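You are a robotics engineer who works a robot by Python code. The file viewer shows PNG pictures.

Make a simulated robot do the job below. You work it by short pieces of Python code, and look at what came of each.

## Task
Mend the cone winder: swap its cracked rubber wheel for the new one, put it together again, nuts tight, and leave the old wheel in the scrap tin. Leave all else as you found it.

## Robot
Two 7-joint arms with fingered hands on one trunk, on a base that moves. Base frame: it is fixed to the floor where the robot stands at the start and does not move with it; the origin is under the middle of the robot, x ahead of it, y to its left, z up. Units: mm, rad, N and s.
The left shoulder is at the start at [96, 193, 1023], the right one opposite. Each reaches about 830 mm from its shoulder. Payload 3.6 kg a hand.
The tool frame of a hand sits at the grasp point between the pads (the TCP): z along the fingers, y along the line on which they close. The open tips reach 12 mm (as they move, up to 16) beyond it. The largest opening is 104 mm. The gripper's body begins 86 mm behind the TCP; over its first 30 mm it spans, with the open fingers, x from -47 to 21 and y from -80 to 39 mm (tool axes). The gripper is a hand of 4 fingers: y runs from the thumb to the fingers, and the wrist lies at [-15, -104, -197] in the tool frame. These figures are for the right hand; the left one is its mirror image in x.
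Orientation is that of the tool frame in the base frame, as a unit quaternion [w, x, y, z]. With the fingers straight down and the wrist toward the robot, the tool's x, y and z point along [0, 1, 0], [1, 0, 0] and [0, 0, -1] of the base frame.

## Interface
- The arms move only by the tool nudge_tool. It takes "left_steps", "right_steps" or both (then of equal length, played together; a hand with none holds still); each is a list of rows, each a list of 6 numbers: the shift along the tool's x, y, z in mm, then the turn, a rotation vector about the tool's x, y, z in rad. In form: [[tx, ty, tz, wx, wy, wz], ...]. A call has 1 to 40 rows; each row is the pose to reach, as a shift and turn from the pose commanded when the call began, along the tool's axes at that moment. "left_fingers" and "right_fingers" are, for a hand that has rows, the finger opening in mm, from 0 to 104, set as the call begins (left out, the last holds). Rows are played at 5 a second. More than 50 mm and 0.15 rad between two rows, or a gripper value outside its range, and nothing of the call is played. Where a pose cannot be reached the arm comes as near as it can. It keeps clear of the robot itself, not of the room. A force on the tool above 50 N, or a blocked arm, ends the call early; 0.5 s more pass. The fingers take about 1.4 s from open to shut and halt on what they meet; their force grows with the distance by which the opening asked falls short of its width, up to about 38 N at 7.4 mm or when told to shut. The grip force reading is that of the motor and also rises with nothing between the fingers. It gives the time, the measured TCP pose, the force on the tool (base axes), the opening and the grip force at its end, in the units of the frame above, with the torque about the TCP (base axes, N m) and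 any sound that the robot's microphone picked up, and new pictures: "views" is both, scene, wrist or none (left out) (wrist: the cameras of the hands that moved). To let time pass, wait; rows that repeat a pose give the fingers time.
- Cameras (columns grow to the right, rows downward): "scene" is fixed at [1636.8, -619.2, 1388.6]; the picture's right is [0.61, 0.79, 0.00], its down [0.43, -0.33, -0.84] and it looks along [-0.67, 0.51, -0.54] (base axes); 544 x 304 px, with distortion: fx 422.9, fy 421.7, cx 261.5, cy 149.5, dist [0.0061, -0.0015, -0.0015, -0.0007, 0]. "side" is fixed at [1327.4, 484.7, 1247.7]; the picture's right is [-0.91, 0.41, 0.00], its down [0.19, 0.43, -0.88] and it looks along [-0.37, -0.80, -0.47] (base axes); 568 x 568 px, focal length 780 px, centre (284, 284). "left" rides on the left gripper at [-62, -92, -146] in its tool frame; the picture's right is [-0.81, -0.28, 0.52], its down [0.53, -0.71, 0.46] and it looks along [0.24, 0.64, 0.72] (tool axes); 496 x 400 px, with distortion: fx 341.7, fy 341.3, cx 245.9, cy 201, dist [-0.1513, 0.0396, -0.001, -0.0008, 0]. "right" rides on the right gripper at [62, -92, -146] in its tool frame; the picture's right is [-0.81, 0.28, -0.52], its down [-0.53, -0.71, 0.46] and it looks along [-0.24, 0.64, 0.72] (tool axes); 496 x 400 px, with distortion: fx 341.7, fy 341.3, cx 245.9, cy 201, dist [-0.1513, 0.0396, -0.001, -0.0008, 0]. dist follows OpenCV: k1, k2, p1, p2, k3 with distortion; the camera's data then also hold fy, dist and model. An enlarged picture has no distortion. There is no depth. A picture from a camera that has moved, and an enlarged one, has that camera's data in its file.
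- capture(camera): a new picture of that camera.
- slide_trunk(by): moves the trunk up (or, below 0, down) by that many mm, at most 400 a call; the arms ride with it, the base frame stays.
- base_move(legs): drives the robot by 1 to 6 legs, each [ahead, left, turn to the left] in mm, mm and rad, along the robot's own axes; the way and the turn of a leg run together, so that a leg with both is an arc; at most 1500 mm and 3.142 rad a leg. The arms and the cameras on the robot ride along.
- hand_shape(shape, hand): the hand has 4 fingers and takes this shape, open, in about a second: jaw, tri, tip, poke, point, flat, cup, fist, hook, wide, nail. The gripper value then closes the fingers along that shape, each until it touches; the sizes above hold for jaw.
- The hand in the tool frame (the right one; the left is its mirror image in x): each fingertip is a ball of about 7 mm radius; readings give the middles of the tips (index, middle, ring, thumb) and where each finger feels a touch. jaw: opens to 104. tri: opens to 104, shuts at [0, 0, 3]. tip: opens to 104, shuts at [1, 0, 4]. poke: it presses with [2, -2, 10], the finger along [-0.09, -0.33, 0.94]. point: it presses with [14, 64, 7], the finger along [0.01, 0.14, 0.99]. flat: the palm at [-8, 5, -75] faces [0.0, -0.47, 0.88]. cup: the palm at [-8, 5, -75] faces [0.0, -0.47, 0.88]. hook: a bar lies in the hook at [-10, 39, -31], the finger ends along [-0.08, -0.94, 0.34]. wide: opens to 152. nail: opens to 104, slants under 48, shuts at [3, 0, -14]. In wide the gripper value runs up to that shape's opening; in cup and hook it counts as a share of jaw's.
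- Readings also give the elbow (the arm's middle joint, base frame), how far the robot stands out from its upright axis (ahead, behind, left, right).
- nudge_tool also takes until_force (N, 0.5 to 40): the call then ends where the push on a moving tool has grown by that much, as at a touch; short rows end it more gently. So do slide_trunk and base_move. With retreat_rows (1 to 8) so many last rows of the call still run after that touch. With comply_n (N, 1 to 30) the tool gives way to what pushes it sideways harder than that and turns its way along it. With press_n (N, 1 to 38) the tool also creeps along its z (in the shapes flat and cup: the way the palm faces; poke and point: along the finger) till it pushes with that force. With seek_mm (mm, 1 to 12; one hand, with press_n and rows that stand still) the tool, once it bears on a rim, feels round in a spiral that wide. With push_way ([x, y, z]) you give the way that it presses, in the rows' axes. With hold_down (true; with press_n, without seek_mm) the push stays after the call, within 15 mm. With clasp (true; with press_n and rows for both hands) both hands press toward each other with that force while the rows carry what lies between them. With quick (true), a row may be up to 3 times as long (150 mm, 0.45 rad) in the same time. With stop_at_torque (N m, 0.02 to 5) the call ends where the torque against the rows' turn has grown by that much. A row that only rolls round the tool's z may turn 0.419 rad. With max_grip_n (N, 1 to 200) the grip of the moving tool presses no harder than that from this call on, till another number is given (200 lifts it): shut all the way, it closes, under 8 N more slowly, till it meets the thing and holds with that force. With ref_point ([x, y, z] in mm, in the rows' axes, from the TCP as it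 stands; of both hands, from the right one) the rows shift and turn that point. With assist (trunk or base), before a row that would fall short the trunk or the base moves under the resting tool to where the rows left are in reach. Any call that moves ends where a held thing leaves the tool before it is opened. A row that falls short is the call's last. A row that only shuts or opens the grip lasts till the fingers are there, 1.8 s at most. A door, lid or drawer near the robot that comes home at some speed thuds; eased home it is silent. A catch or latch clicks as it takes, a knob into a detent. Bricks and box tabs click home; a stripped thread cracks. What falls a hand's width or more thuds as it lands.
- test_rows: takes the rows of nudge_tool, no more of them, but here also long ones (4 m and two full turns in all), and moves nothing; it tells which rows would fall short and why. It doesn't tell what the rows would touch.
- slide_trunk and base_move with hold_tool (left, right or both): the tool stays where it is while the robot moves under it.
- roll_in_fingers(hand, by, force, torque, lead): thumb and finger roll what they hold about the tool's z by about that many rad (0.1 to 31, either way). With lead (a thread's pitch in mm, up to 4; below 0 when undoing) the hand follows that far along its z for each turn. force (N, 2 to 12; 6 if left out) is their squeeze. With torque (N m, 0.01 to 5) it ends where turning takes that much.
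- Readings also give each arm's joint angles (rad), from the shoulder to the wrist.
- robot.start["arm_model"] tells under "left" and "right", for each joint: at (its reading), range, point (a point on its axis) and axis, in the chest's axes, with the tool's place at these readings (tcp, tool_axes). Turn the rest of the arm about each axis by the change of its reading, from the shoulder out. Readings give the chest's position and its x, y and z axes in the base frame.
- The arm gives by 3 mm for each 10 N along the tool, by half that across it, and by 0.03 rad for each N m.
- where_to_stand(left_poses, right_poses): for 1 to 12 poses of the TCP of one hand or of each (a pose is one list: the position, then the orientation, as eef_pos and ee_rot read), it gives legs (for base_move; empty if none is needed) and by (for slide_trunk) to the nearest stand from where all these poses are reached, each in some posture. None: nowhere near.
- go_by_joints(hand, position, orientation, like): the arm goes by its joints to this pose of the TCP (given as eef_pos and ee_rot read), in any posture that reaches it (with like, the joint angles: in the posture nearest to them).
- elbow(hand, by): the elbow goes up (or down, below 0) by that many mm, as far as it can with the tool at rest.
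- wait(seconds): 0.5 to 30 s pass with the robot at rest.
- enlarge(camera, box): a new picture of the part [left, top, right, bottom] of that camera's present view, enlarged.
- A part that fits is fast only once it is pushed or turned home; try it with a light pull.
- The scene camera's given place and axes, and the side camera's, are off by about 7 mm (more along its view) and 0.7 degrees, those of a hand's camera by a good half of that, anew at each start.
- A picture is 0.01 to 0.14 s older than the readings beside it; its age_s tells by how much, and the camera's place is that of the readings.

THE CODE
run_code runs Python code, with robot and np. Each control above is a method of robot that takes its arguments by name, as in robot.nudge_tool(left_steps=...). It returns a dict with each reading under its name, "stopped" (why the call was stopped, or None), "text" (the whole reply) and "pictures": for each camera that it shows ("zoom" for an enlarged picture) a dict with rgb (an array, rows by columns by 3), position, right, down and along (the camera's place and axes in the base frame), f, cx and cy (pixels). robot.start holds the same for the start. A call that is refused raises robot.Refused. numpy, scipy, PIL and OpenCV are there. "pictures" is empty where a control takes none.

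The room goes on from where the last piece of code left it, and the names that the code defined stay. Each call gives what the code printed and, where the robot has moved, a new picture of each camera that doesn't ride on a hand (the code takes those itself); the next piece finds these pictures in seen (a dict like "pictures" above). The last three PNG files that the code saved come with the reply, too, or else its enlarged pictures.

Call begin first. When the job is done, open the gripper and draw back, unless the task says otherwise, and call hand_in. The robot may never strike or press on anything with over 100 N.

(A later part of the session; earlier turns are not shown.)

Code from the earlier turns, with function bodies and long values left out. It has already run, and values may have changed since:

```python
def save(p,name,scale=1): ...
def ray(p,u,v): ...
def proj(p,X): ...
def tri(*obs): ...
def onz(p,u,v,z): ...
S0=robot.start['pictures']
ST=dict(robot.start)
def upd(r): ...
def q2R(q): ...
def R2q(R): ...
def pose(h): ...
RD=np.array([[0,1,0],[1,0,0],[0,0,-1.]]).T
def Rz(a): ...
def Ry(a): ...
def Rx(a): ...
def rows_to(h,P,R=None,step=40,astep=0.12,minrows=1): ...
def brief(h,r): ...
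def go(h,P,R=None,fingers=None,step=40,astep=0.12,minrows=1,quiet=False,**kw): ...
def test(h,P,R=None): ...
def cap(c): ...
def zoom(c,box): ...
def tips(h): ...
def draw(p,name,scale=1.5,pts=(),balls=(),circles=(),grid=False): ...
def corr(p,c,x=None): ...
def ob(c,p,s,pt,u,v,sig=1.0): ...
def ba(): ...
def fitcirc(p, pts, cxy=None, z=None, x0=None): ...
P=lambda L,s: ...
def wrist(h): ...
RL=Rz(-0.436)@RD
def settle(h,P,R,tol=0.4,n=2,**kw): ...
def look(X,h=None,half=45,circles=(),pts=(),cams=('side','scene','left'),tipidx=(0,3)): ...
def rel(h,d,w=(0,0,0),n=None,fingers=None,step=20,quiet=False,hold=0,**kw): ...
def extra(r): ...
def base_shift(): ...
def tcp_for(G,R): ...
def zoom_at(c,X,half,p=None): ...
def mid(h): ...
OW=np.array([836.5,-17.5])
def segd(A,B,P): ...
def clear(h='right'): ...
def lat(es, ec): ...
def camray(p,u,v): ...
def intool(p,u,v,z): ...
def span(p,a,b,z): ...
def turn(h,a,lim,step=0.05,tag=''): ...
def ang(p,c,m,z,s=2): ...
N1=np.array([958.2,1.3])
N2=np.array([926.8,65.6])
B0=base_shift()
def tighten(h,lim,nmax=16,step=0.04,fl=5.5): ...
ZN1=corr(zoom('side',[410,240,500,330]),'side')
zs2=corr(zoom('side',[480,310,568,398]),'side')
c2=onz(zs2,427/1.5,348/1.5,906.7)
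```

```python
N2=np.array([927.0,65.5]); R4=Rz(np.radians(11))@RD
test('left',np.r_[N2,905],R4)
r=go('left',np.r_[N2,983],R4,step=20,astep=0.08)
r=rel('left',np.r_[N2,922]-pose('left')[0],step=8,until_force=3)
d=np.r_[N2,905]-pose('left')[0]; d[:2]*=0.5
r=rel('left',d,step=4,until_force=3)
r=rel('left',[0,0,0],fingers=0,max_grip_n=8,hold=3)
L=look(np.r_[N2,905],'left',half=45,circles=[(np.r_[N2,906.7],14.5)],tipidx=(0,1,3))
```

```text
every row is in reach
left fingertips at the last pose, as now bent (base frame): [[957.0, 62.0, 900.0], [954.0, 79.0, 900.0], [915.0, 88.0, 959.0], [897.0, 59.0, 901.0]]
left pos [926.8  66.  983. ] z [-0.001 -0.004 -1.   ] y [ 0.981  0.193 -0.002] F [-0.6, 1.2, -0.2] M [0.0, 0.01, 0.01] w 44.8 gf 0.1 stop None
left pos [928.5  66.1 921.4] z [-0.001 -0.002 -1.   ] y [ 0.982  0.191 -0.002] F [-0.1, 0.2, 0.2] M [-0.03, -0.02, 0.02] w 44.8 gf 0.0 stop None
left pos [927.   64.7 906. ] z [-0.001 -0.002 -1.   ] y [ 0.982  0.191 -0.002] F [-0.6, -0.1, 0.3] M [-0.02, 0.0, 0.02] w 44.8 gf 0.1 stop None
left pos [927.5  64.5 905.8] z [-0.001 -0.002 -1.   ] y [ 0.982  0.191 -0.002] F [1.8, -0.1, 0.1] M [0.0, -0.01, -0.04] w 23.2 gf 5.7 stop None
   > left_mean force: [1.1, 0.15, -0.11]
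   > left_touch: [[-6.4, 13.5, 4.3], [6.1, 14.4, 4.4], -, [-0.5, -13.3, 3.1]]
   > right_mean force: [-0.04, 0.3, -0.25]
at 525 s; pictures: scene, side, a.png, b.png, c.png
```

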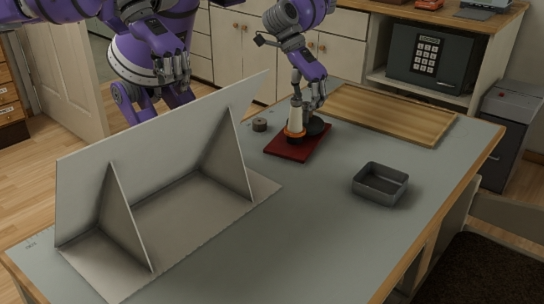

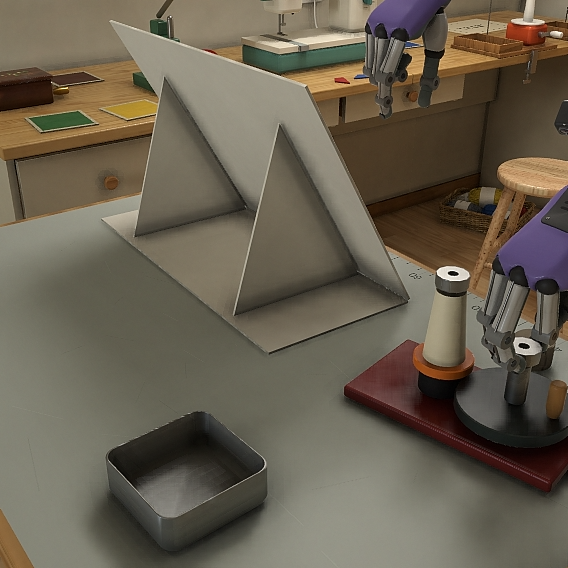

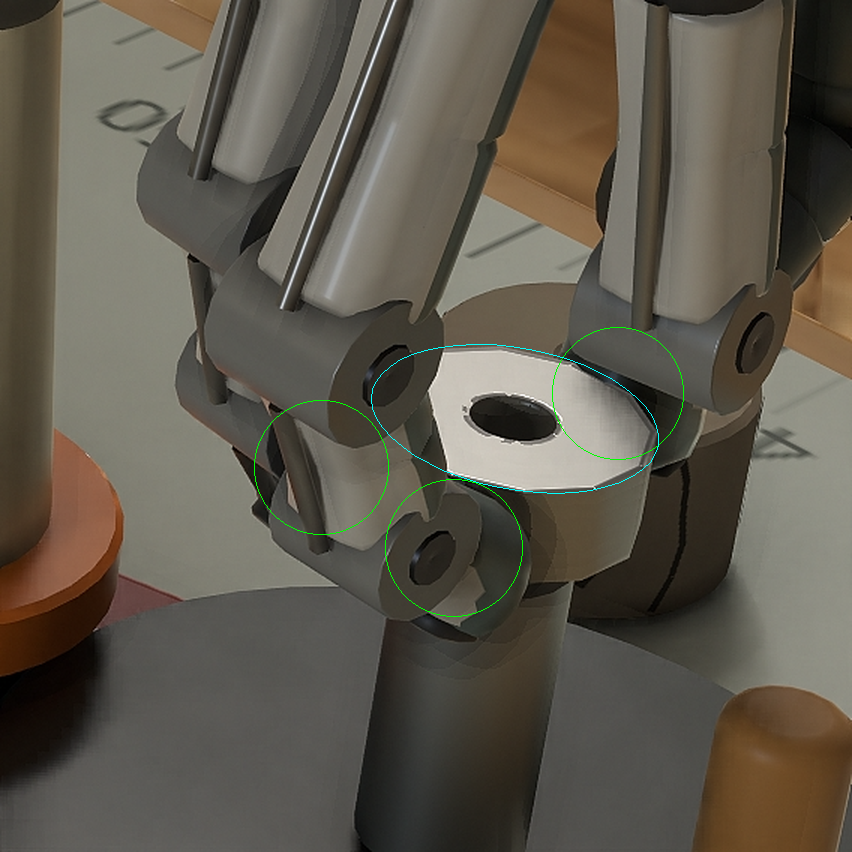

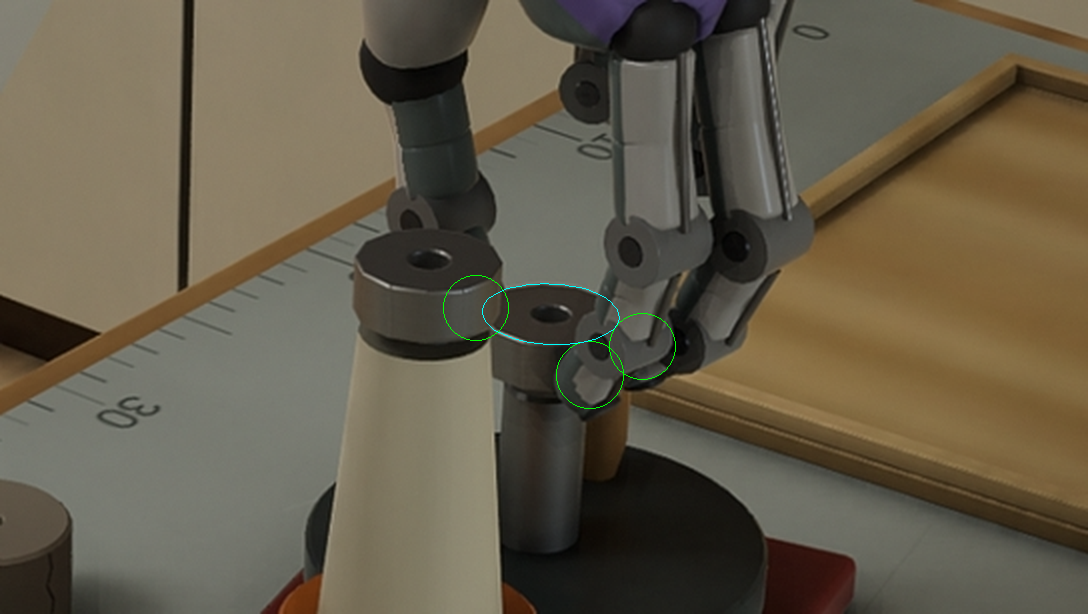

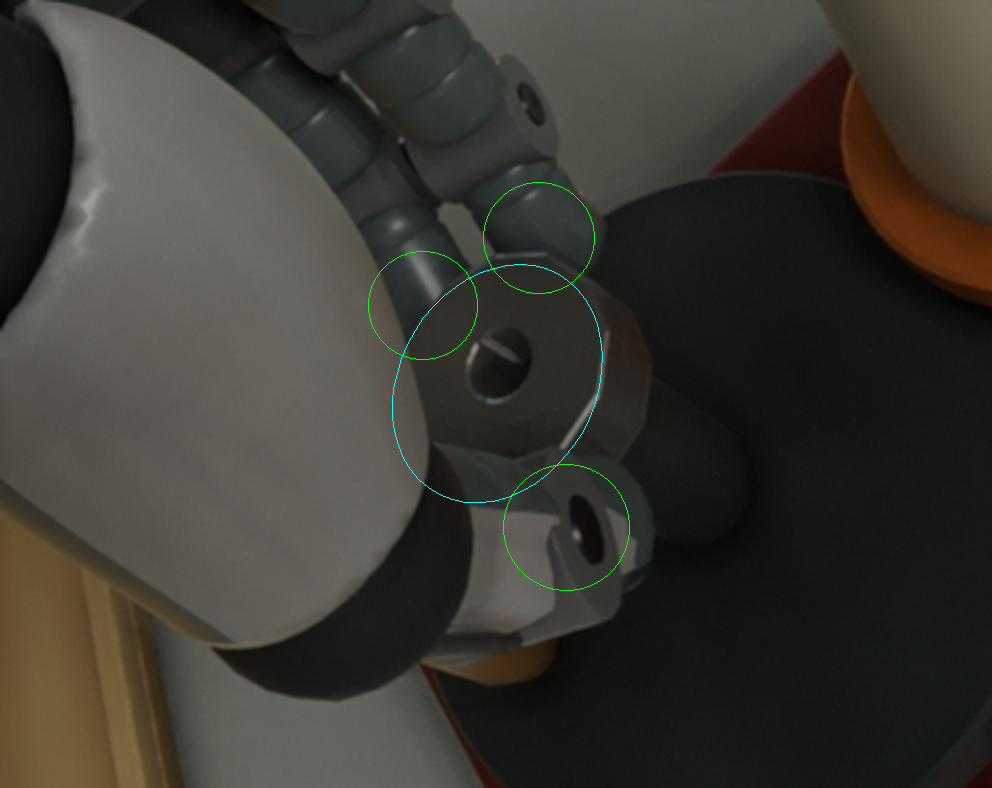

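```python
r=rel('left',[0.4,0,-0.5],fingers=0,max_grip_n=25,hold=8)
r=tighten('left',0.25,nmax=8)
r=rel('left',[0,0,0],fingers=44,hold=3)
r=rel('left',[0,0,85],step=10,until_force=4)
zs3=corr(zoom('side',[480,310,568,398]),'side'); draw(zs3,'a.png',1.5,circles=[(np.r_[N2,906.7],14.5)])
print(base_shift())
```

```text
left pos [927.6  64.1 904.5] z [-0.001 -0.004 -1.   ] y [ 0.982  0.191 -0.002] F [0.6, 1.1, 0.8] M [0.01, -0.02, 0.03] w 21.6 gf 17.4 stop None
   > left_mean force: [0.34, 0.83, 1.01]
   > left_touch: [[-7.3, 12.4, 3.8], [5.9, 14.8, 3.5], -, [0.2, -13.0, 1.5]]
   > right_mean force: [-0.11, 0.04, 0.06]
0.04 Mz 0.05 F [-1.89  1.77  2.16] gf 25.1 [[-6.6, 13.3, 4.2], [6.9, 13.0, 2.8], None, [-2.0, -13.2, 2.5]] None [20.4, 288.8] []
0.08 Mz 0.07 F [-0.22  1.46  0.6 ] gf 25.0 [[-7.0, 13.5, 4.1], [6.2, 12.9, 3.6], None, [-1.7, -12.4, 1.8]] None [20.5, 288.0] []
0.12 Mz 0.12 F [-0.73  2.54  1.88] gf 25.3 [[-7.1, 12.8, 4.3], [6.3, 13.3, 3.1], None, [-1.9, -13.0, 1.9]] None [20.4, 287.4] []
0.16 Mz 0.15 F [-0.61  1.22  2.09] gf 25.1 [[-7.5, 13.0, 3.9], [6.6, 13.0, 1.8], None, [-2.0, -12.6, 2.2]] None [20.5, 287.8] []
0.20 Mz 0.27 F [-0.28  3.53  2.77] gf 25.1 [[-7.5, 13.7, 3.2], [6.5, 14.4, 3.0], None, [-1.9, -13.7, 2.3]] None [20.4, 286.9] []
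left pos [926.6  65.9 903.3] z [ 0.001 -0.007 -1.   ] y [ 1.    -0.003  0.001] F [-0.8, 0.0, -0.7] M [0.01, -0.04, 0.03] w 44.9 gf 0.1 stop None
   > left_mean force: [0.14, 0.35, 0.26]
   > right_mean force: [0.15, 0.07, -0.14]
left pos [924.4  63.3 989.8] z [ 0.001 -0.01  -1.   ] y [ 1.    -0.01   0.001] F [0.2, -0.5, -0.2] M [-0.03, -0.01, 0.01] w 44.9 gf 0.0 stop None
(np.float64(20.5), np.float64(287.4))
at 539 s; pictures: scene, side, a.png
```

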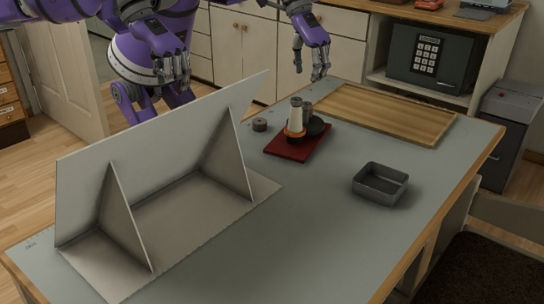

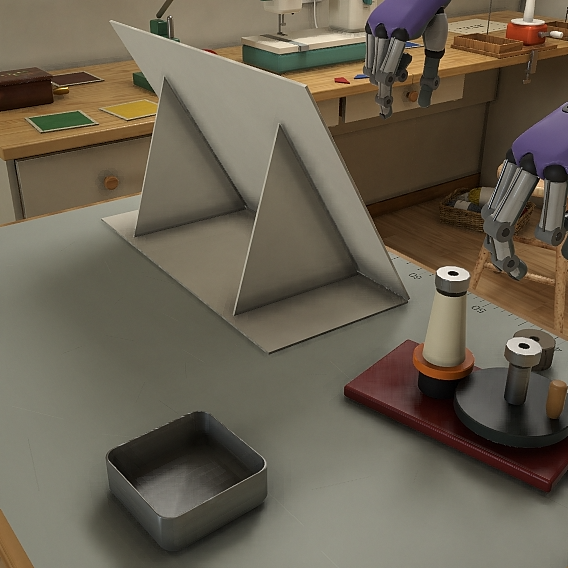

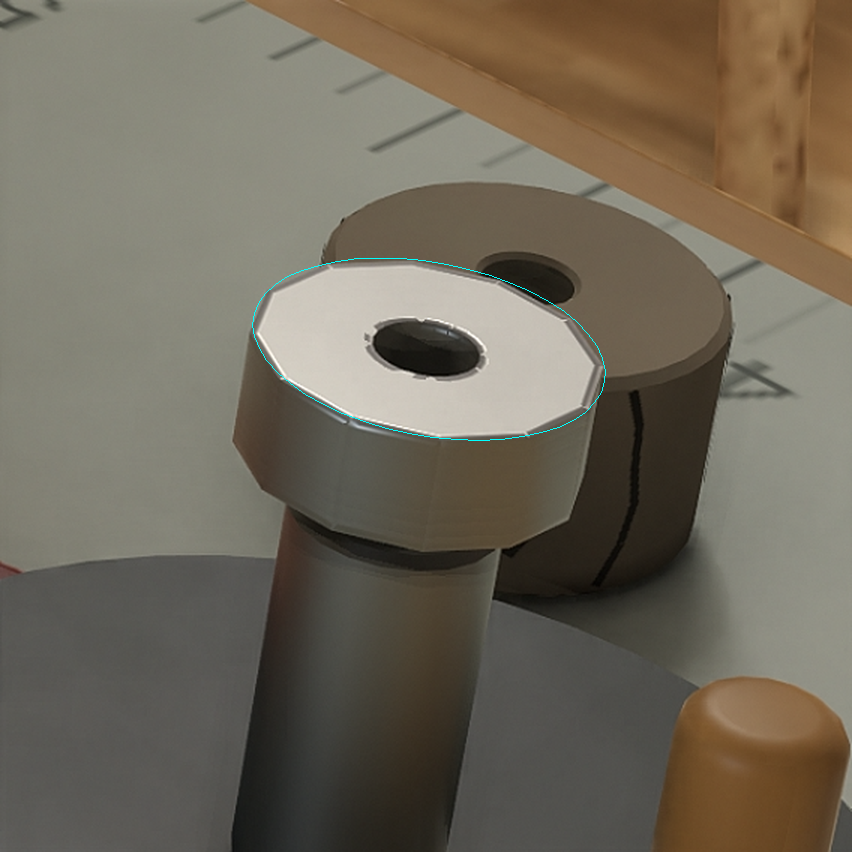

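```python
r=upd(robot.hand_shape(shape='tip',hand='left'))
test('left',np.r_[OW,985],RL); test('left',np.r_[OW,840],RL)
r=go('left',np.r_[OW+[5,10],985],RL,fingers=60,step=25,astep=0.08)
r=go('left',np.r_[OW,890],RL,step=15,until_force=4)
r=rel('left',np.r_[OW,862]-pose('left')[0],step=8,until_force=3)
d=np.r_[OW,841]-pose('left')[0]; d[:2]*=0.5
r=rel('left',d,step=5,until_force=3)
L=look(np.r_[OW,840],'left',half=45,circles=[(np.r_[OW,845.5],20)],cams=('scene','left'))
```

```text
every row is in reach
left fingertips at the last pose, as now bent (base frame): [[893.0, -42.0, 982.0], [839.0, -7.0, 1031.0], [843.0, 9.0, 1039.0], [786.0, 8.0, 983.0]]
every row is in reach
left fingertips at the last pose, as now bent (base frame): [[891.0, -41.0, 837.0], [839.0, -7.0, 886.0], [843.0, 9.0, 894.0], [785.0, 9.0, 838.0]]
left pos [845.1  -7.2 984.8] z [ 0.002  0.004 -1.   ] y [ 0.908 -0.42   0.   ] F [1.1, -0.7, 0.9] M [-0.01, 0.01, -0.01] w 59.4 gf 0.1 stop None
left pos [835.4 -17.3 889.7] z [-0.008  0.002 -1.   ] y [ 0.908 -0.419 -0.008] F [0.4, -0.4, 0.3] M [-0.04, 0.01, 0.01] w 59.6 gf 0.1 stop None
left pos [836.9 -16.8 861.2] z [-0.008  0.002 -1.   ] y [ 0.908 -0.419 -0.008] F [-0.1, 0.3, -0.1] M [-0.01, 0.01, 0.01] w 59.6 gf 0.0 stop None
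left pos [837.8 -16.6 840.8] z [-0.01   0.001 -1.   ] y [ 0.908 -0.419 -0.009] F [-0.7, 0.4, -1.2] M [-0.01, -0.03, -0.03] w 59.6 gf 0.1 stop None
at 550 s; pictures: scene, side, a.png, b.png
```

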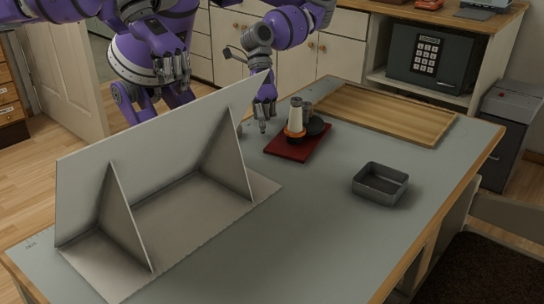

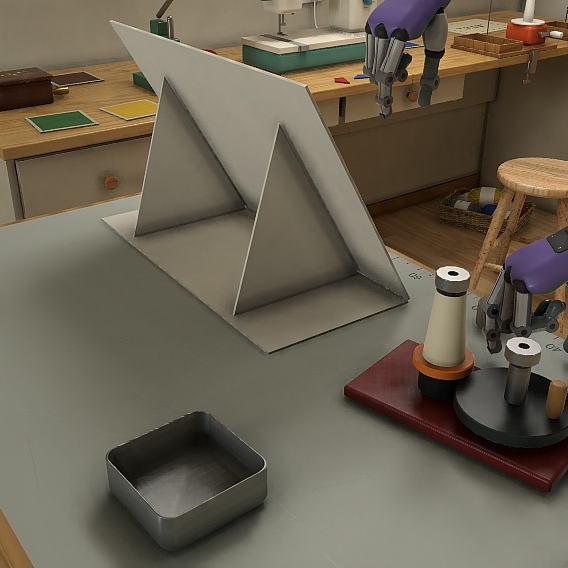

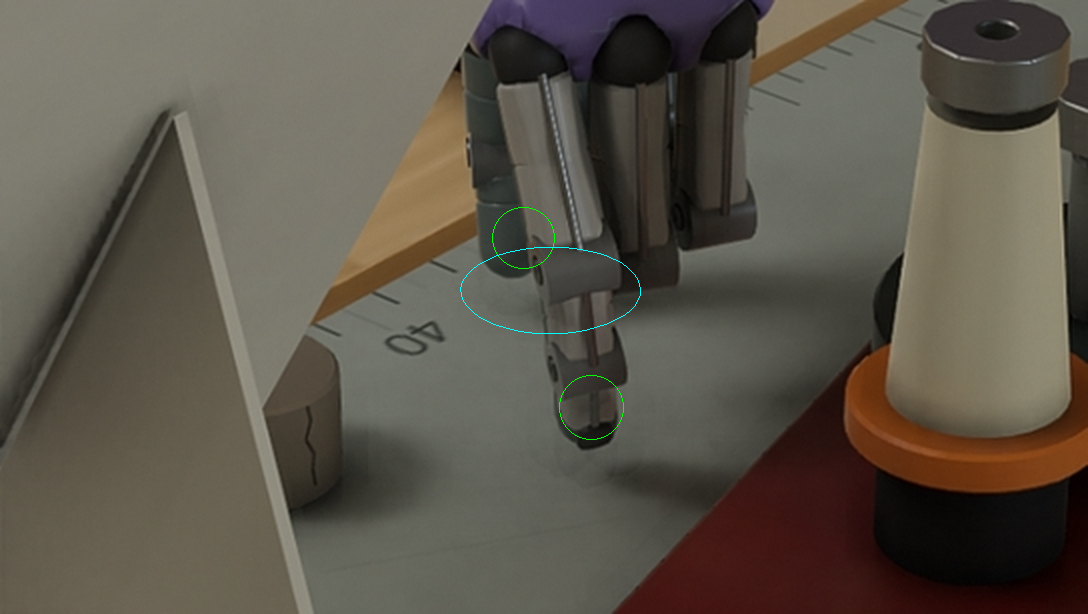

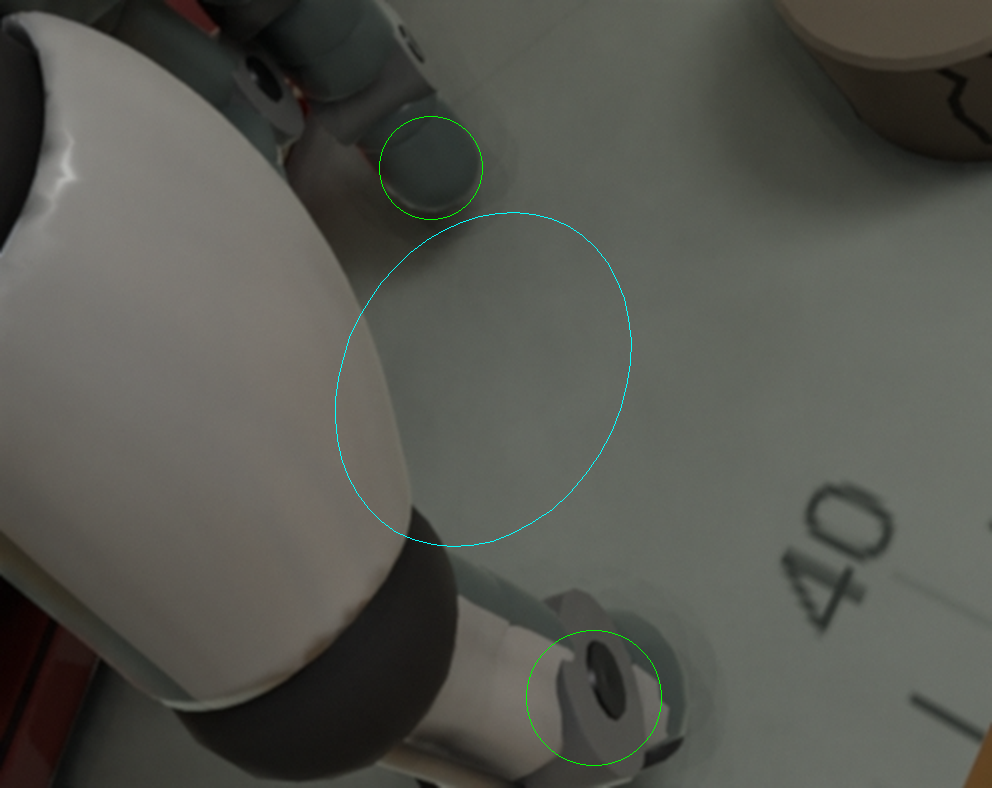

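```python
print(r['text'])
PA=corr(cap('left'),'left')
r=rel('left',[0,0,70],step=12,until_force=4)
PBb=corr(cap('left'),'left'); PRr=corr(cap('right'),'right')
draw(PA,'a.png',1.8); draw(PBb,'b.png',1.8); draw(PRr,'c.png',1.8);
```

```text
clock: 549.5
left_eef_pos: [837.8, -16.6, 840.8]
left_ee_rot: [-0.003, 0.842, 0.539, -0.004]
left_wrist_force: [-0.7, 0.4, -1.2]
left_moment: [-0.01, -0.03, -0.03]
left_width: 59.6
left_gripper_force: 0.1
left_shape: tip
left_fingertips: [[-0.5, 36.5, 4.3], [9.1, -3.5, -47.3], [25.3, -6.7, -54.5], [0.3, -38.0, 2.2]]
left_joint angles: [1.824, 0.412, -1.627, 2.058, 0.702, -1.23, 1.127]
left_elbow: [685.8, 325.6, 1052.1]
right_eef_pos: [849.8, -259.0, 1022.4]
right_ee_rot: [-0.002, 0.591, 0.807, -0.003]
right_wrist_force: [0.4, 0.5, -0.5]
right_moment: [0.01, 0.04, 0.0]
right_width: 49.4
right_gripper_force: 0.2
right_shape: tip
right_fingertips: [[-0.2, 32.3, 4.0], [-8.9, -3.9, -46.9], [-24.8, -7.4, -55.2], [-0.2, -32.5, 3.2]]
right_joint angles: [1.792, 1.67, -0.944, 2.375, -1.7, 1.253, -2.48]
right_elbow: [565.2, -517.1, 1154.2]
left joints allow a turn about the tool's z of: [3.665, -2.094]
trunk travel left (down, up): [-372.0, 164.0]
robot x, y, heading: [391.6, -36.8, 0.204]
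stands out: [493.0, 267.0, 347.0, 574.0]
chest position: [451.2, -25.3, 1147.5]
chest axes: [[0.8451, 0.1755, -0.5049], [-0.2033, 0.9791, 0.0], [0.4944, 0.1027, 0.8632]]
left pos [836.  -16.6 911.9] z [-0.007  0.    -1.   ] y [ 0.904 -0.428 -0.007] F [0.4, 0.5, -0.7] M [0.0, 0.0, 0.03] w 59.6 gf 0.0 stop None
at 553 s; pictures: scene, side, a.png, b.png, c.png
```

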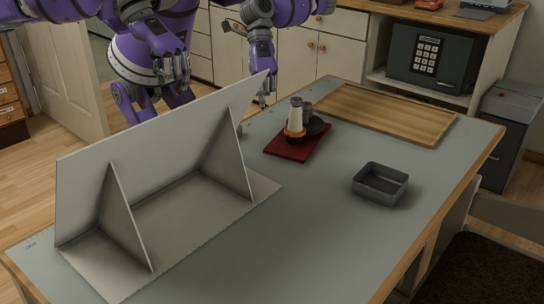

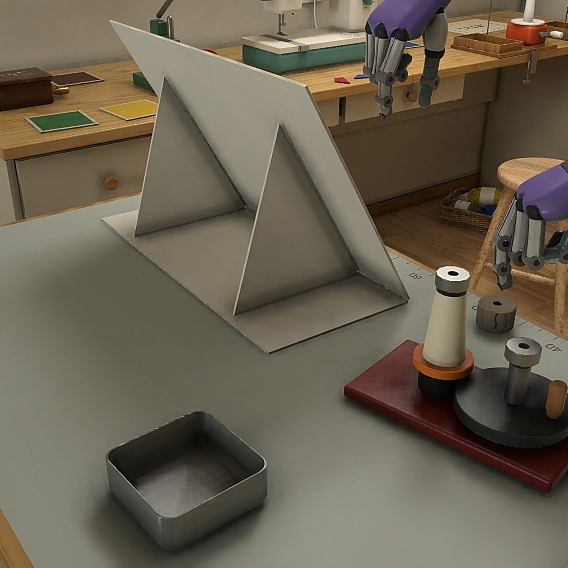

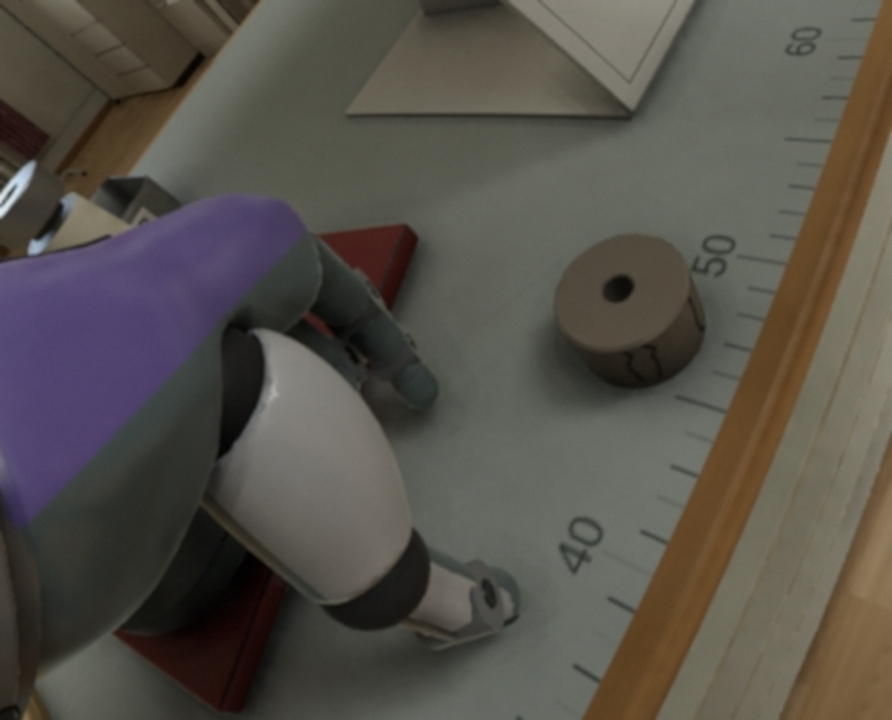

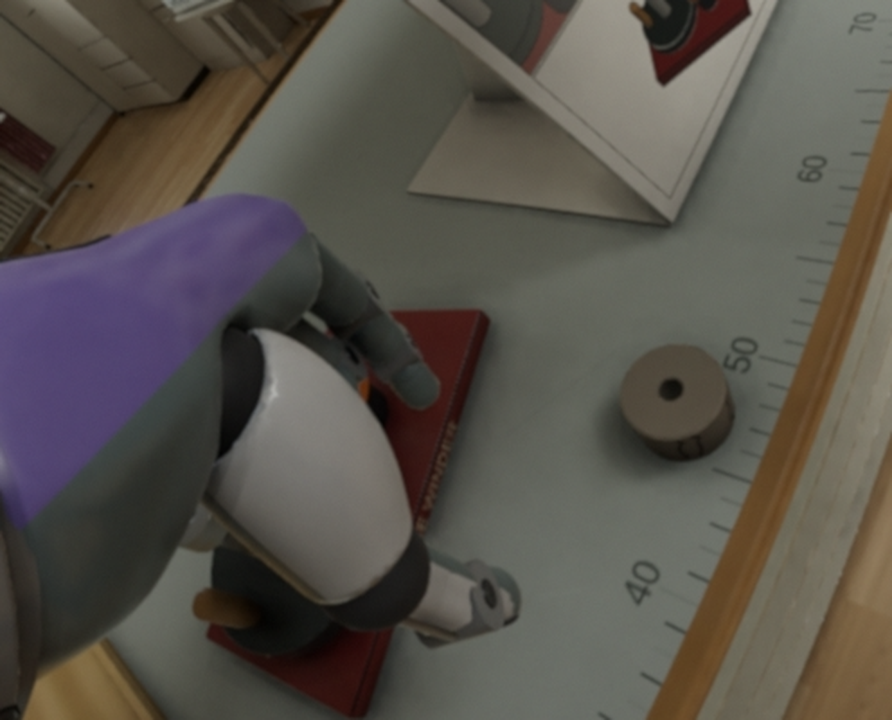

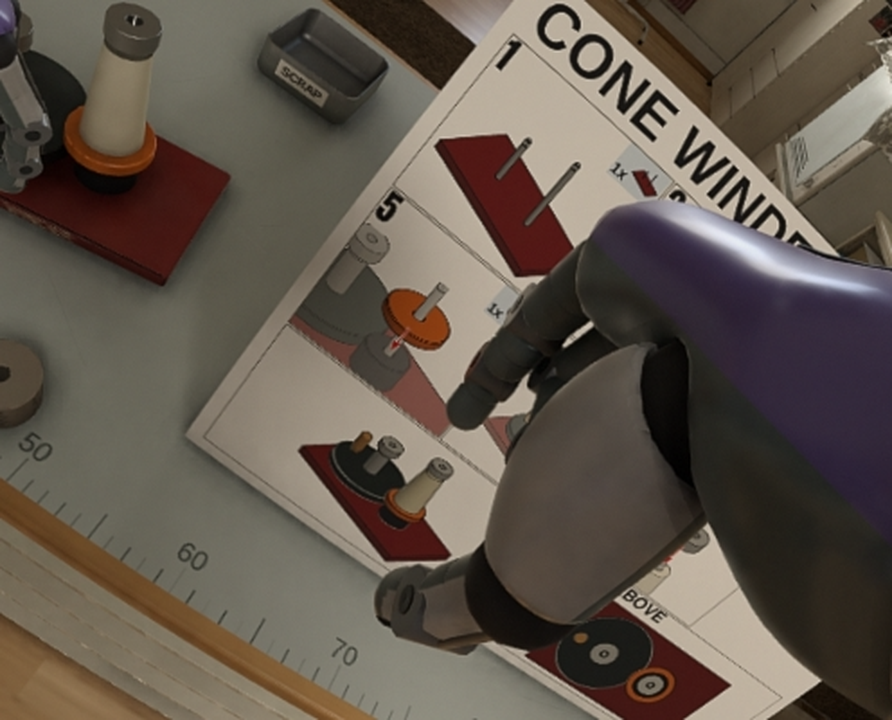

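```python
zs=corr(zoom('side',[450,265,545,360]),'side'); draw(zs,'a.png',1.2)
X=tri((PA,618/1.8,288/1.8),(PBb,671/1.8,389/1.8),(corr(S0['side'],'side'),496.5,301.5)); print(X)
OW=X[0][:2]
test('left',np.r_[OW,842],RL)
r=go('left',np.r_[OW,905],RL,step=20)
print('right hand',ST['right_eef_pos'])
L=look(np.r_[OW,845],'left',half=50,circles=[(np.r_[OW,845.5],20)],cams=('side','left'))
```

```text
(array([826. , -90.2, 846.6]), [0.3, 0.6, 0.6])
every row is in reach
left fingertips at the last pose, as now bent (base frame): [[860.0, -107.0, 838.0], [826.0, -81.0, 888.0], [830.0, -66.0, 896.0], [792.0, -75.0, 838.0]]
left pos [827.2 -91.3 903.9] z [ 0.002  0.004 -1.   ] y [ 0.907 -0.421  0.   ] F [-0.4, -0.2, -0.5] M [0.01, -0.03, -0.03] w 59.6 gf 0.1 stop None
right hand [849.7, -259.0, 1022.5]
at 554 s; pictures: scene, side, a.png, b.png
```

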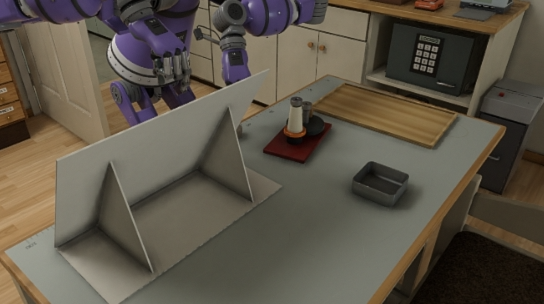

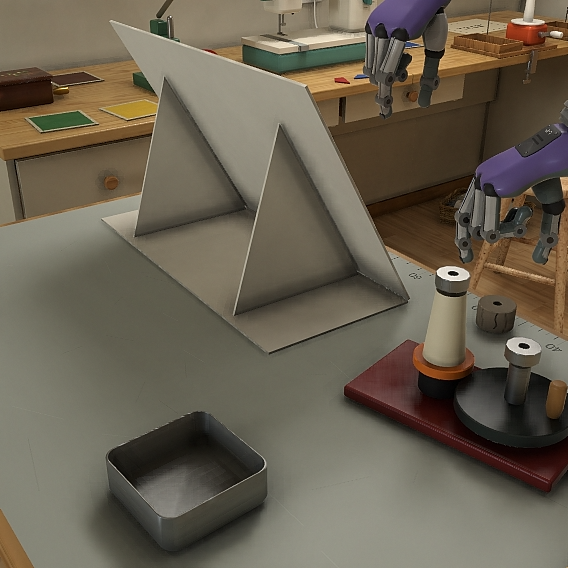

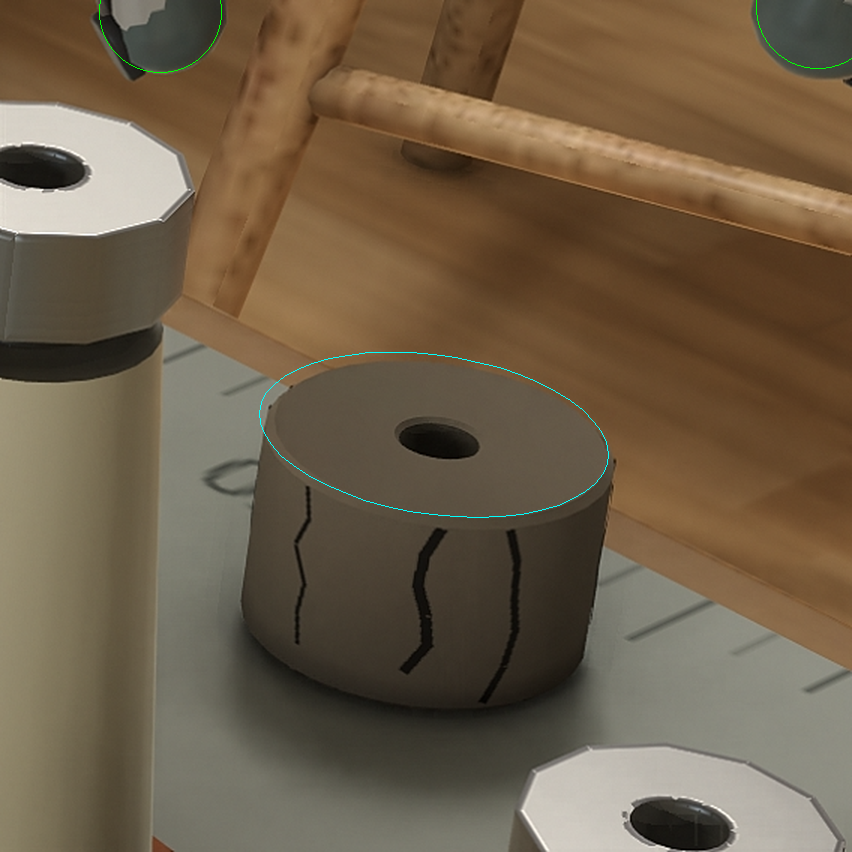

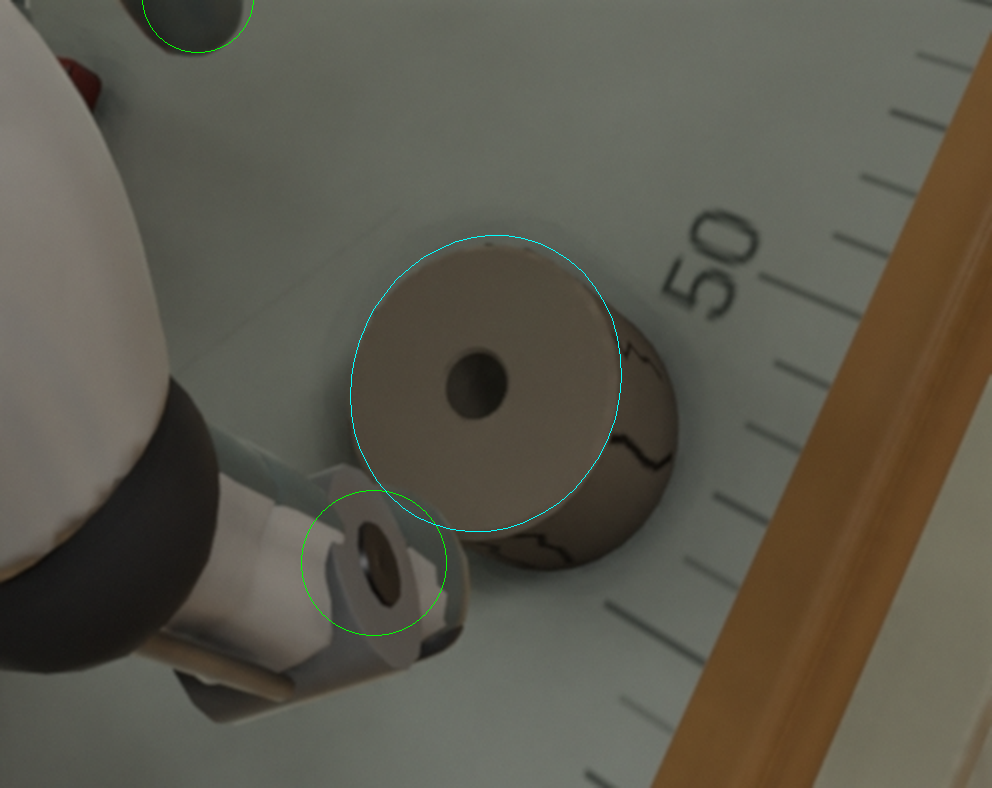

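```python
OW=OW+[-0.2,0.8]
r=rel('left',np.r_[OW,862]-pose('left')[0],step=8,until_force=3)
p1=corr(zoom_at('left',np.r_[OW,845],90),'left'); draw(p1,'c.png',1.2,circles=[(np.r_[OW,845.5],20)])
d=np.r_[OW,842]-pose('left')[0]; d[:2]*=0.5
r=rel('left',d,step=5,until_force=3)
L=look(np.r_[OW,840],'left',half=45,circles=[(np.r_[OW,845.5],20)],cams=('side','left'))
```

```text
left pos [823.9 -88.7 863.1] z [ 0.002  0.001 -1.   ] y [ 0.907 -0.421  0.001] F [0.2, -0.2, -0.4] M [0.0, -0.04, 0.03] w 59.6 gf 0.0 stop None
left pos [825.8 -89.9 841. ] z [ 0.002  0.001 -1.   ] y [ 0.907 -0.421  0.001] F [-0.2, -0.2, -0.3] M [0.04, 0.03, -0.02] w 59.6 gf 0.1 stop None
at 557 s; pictures: scene, side, c.png, a.png, b.png
```

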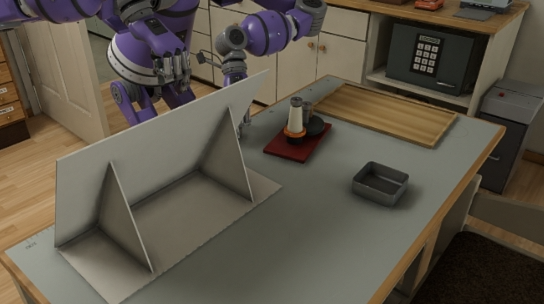

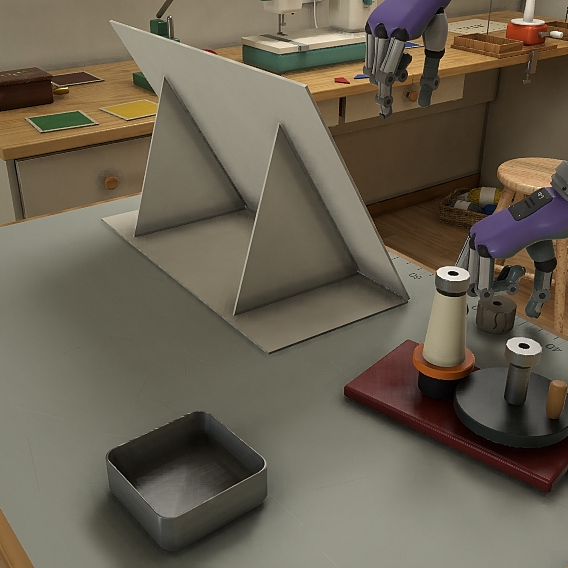

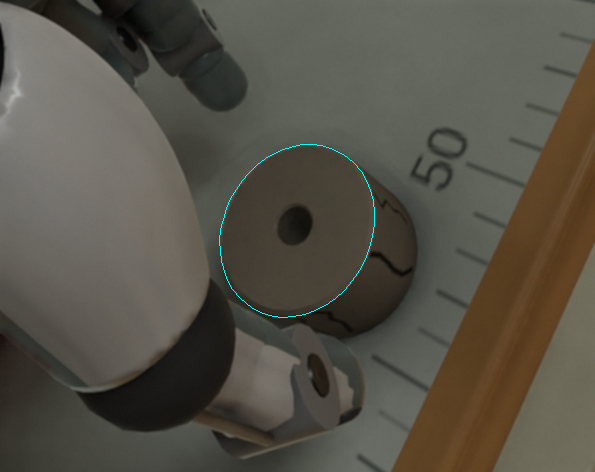

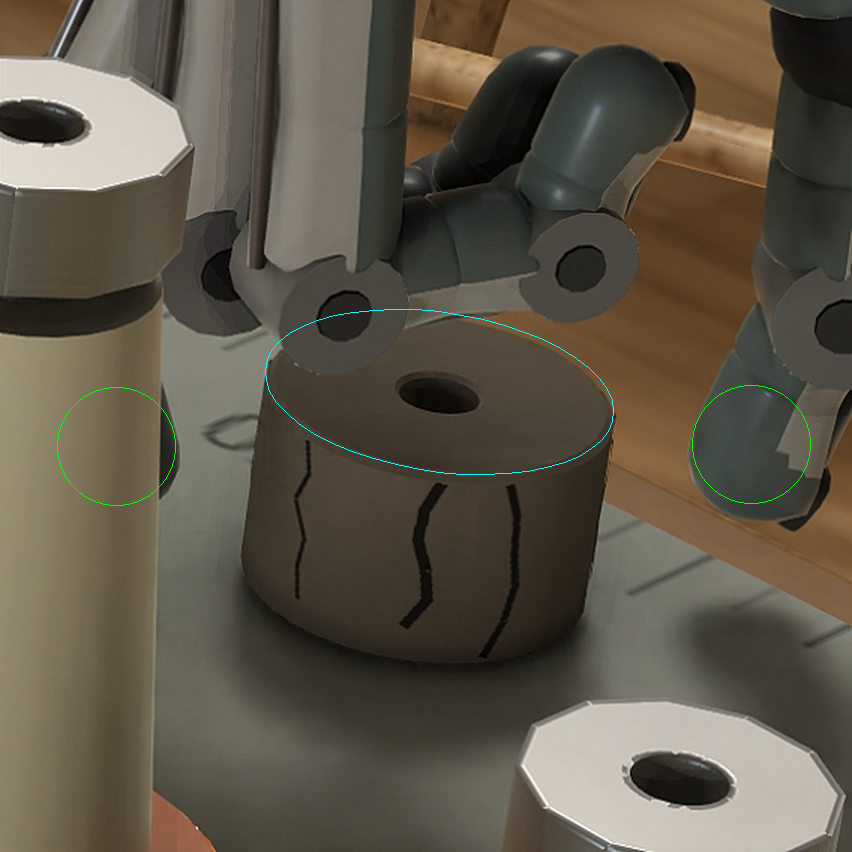

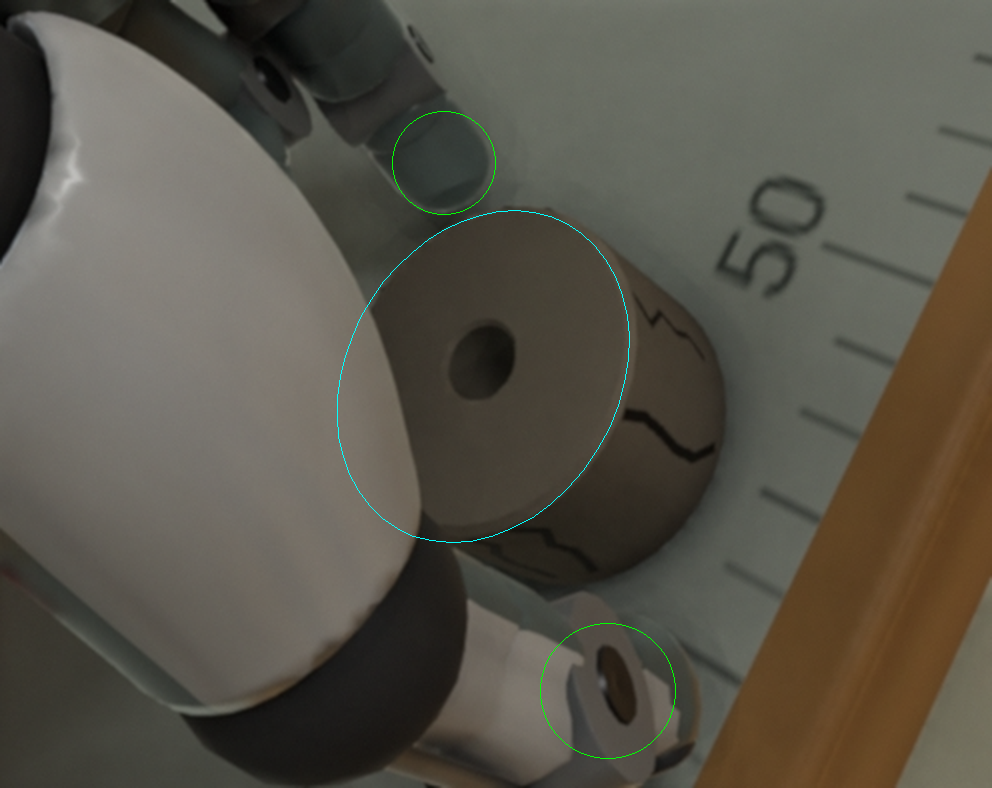

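```python
r=rel('left',[0,0,0],fingers=0,max_grip_n=12,hold=3)
r=rel('left',[0,0,20],step=5)
r=go('left',[835,-40,995],RL,step=20)
r=go('left',[900,130,1000],Rz(-0.2)@RD,step=25,astep=0.06); extra(r)
zt1=corr(zoom('side',[90,390,290,565]),'side'); draw(zt1,'a.png',1.5)
zt2=corr(zoom('scene',[330,145,430,215]),'scene'); draw(zt2,'b.png',2)
sd=corr(S0['side'],'side'); sc=corr(S0['scene'],'scene')
for a,b in zip([(200,411),(268,462),(165,517),(106,455)],[(351,180),(369,161),(410,176),(394,197)]): pass
print([onz(sd,u,v,855) for u,v in [(200,411),(268,462),(165,517),(106,455)]])
print([onz(sc,u,v,855) for u,v in [(351,180),(369,161),(410,176),(394,197)]])
for psi in (0.2,0,-0.3):
    q=R2q(Rz(psi)@RD)
    print(psi,robot.where_to_stand(left_poses=[[1207,24,843]+q,[1207,24,920]+q])['text'])
```

```text
left pos [825.9 -89.9 841.3] z [ 0.002  0.001 -1.   ] y [ 0.907 -0.421  0.001] F [-0.2, 0.1, 0.5] M [-0.03, 0.0, 0.02] w 32.6 gf 12.0 stop None
   > left_mean force: [0.04, 0.11, -0.01]
   > left_touch: [[-0.8, 18.4, 3.9], -, -, [-0.9, -20.9, 3.0]]
   > right_mean force: [0.02, 0.06, 0.03]
left pos [825.8 -90.5 860.6] z [ 0.002  0.001 -1.   ] y [ 0.907 -0.421  0.001] F [0.4, 0.5, 0.1] M [-0.01, 0.0, 0.0] w 32.6 gf 11.6 stop None
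   > left_touch: [[-0.5, 18.1, 4.3], -, -, [-1.0, -21.5, 2.7]]
left pos [834.4 -37.4 996.9] z [ 0.002  0.001 -1.   ] y [ 0.907 -0.421  0.001] F [-0.1, -0.3, -0.6] M [0.06, 0.02, -0.02] w 32.6 gf 12.2 stop None
left pos [898.9 129.4 997.3] z [ 0.001 -0.007 -1.   ] y [ 0.98  -0.198  0.002] F [-0.1, 0.0, -0.4] M [0.0, -0.05, -0.06] w 32.6 gf 12.4 stop None
   > left_touch: [[-1.8, 18.2, 3.6], -, -, [-0.7, -20.6, 3.2]]
[array([1180.5,  -22.7,  855. ]), array([1153.2,   58.2,  855. ]), array([1240.8,   82.6,  855. ]), array([1264.1,    1.5,  855. ])]
[array([1178.,  -33.,  855.]), array([1153.3,   52.9,  855. ]), array([1245.1,   77.8,  855. ]), array([1269.6,   -7.4,  855. ])]
0.2 legs: [[75.0, -75.0, 0.0], [0.0, 0.0, -0.524]]
by: -100.0
0 legs: [[75.0, -75.0, 0.0], [0.0, 0.0, -0.524]]
by: -100.0
-0.3 legs: [[75.0, -75.0, 0.0], [0.0, 0.0, -0.524]]
by: -100.0
at 565 s; pictures: scene, side, a.png, b.png
```

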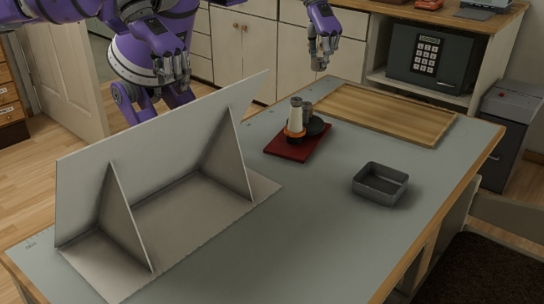

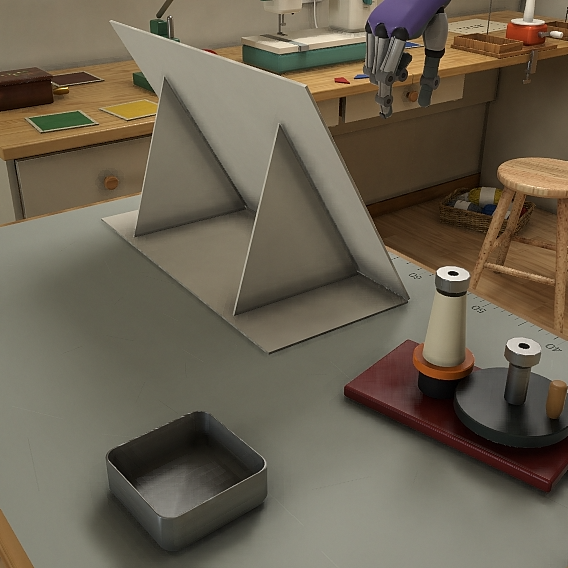

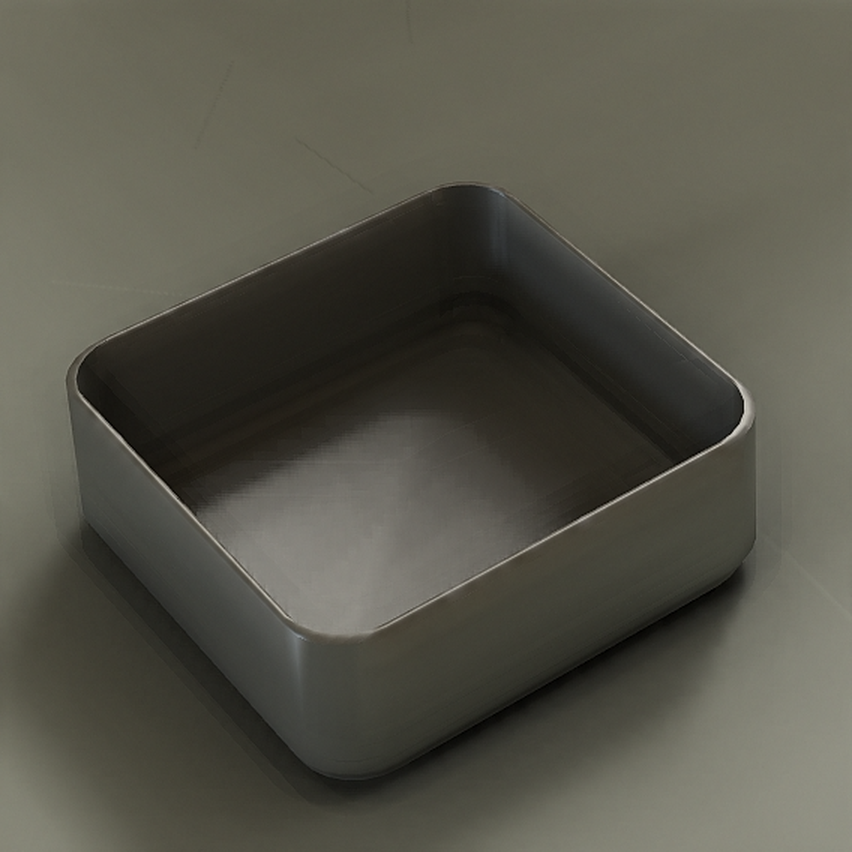

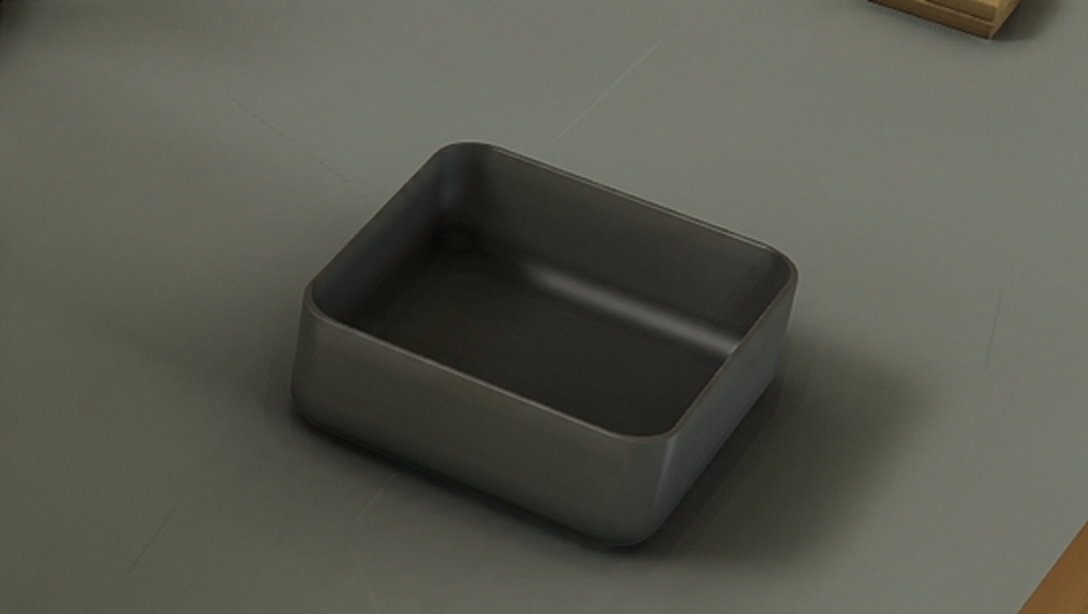

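```python
print('door',onz(sc,110,138,0),onz(sc,42,113,0),'drawers',onz(sc,30,137,0),onz(sc,0,150,0))
print('stool',onz(sd,480,277,0),onz(sd,556,325,0))
zt=tri((zt1,412/1.5,410/1.5),(zt2,551/2,288/2)); print(zt)
r=go('left',[815,315,1010],Rz(0.0)@RD,step=25,astep=0.06); extra(r)
print(ST['stands out'],ST['left_elbow'],ST['right_elbow'])
save(zoom('scene',[0,0,300,170]),'a.png',1.8)
```

```text
door [-800.    14.5    0. ] [-1428.8  -241.      0. ] drawers [-1122.9  -388.      0. ] [-1066.6  -570.4    -0. ]
stool [ -288.6 -1466.      0. ] [ -308.5 -1099.2     0. ]
(array([1208. ,   29.4,  849.5]), [0.9, 0.9])
left pos [ 814.6  312.4 1010.1] z [-0.001  0.001 -1.   ] y [ 1.     0.    -0.001] F [0.1, -1.0, -0.9] M [0.02, 0.03, 0.02] w 33.0 gf 11.8 stop None
   > left_touch: [[-0.7, 17.7, 4.3], -, -, [-1.1, -20.7, 2.9]]
[529.0, 267.0, 556.0, 574.0] [477.0, 477.5, 1139.3] [564.9, -515.4, 1157.1]
at 568 s; pictures: scene, side, a.png
```

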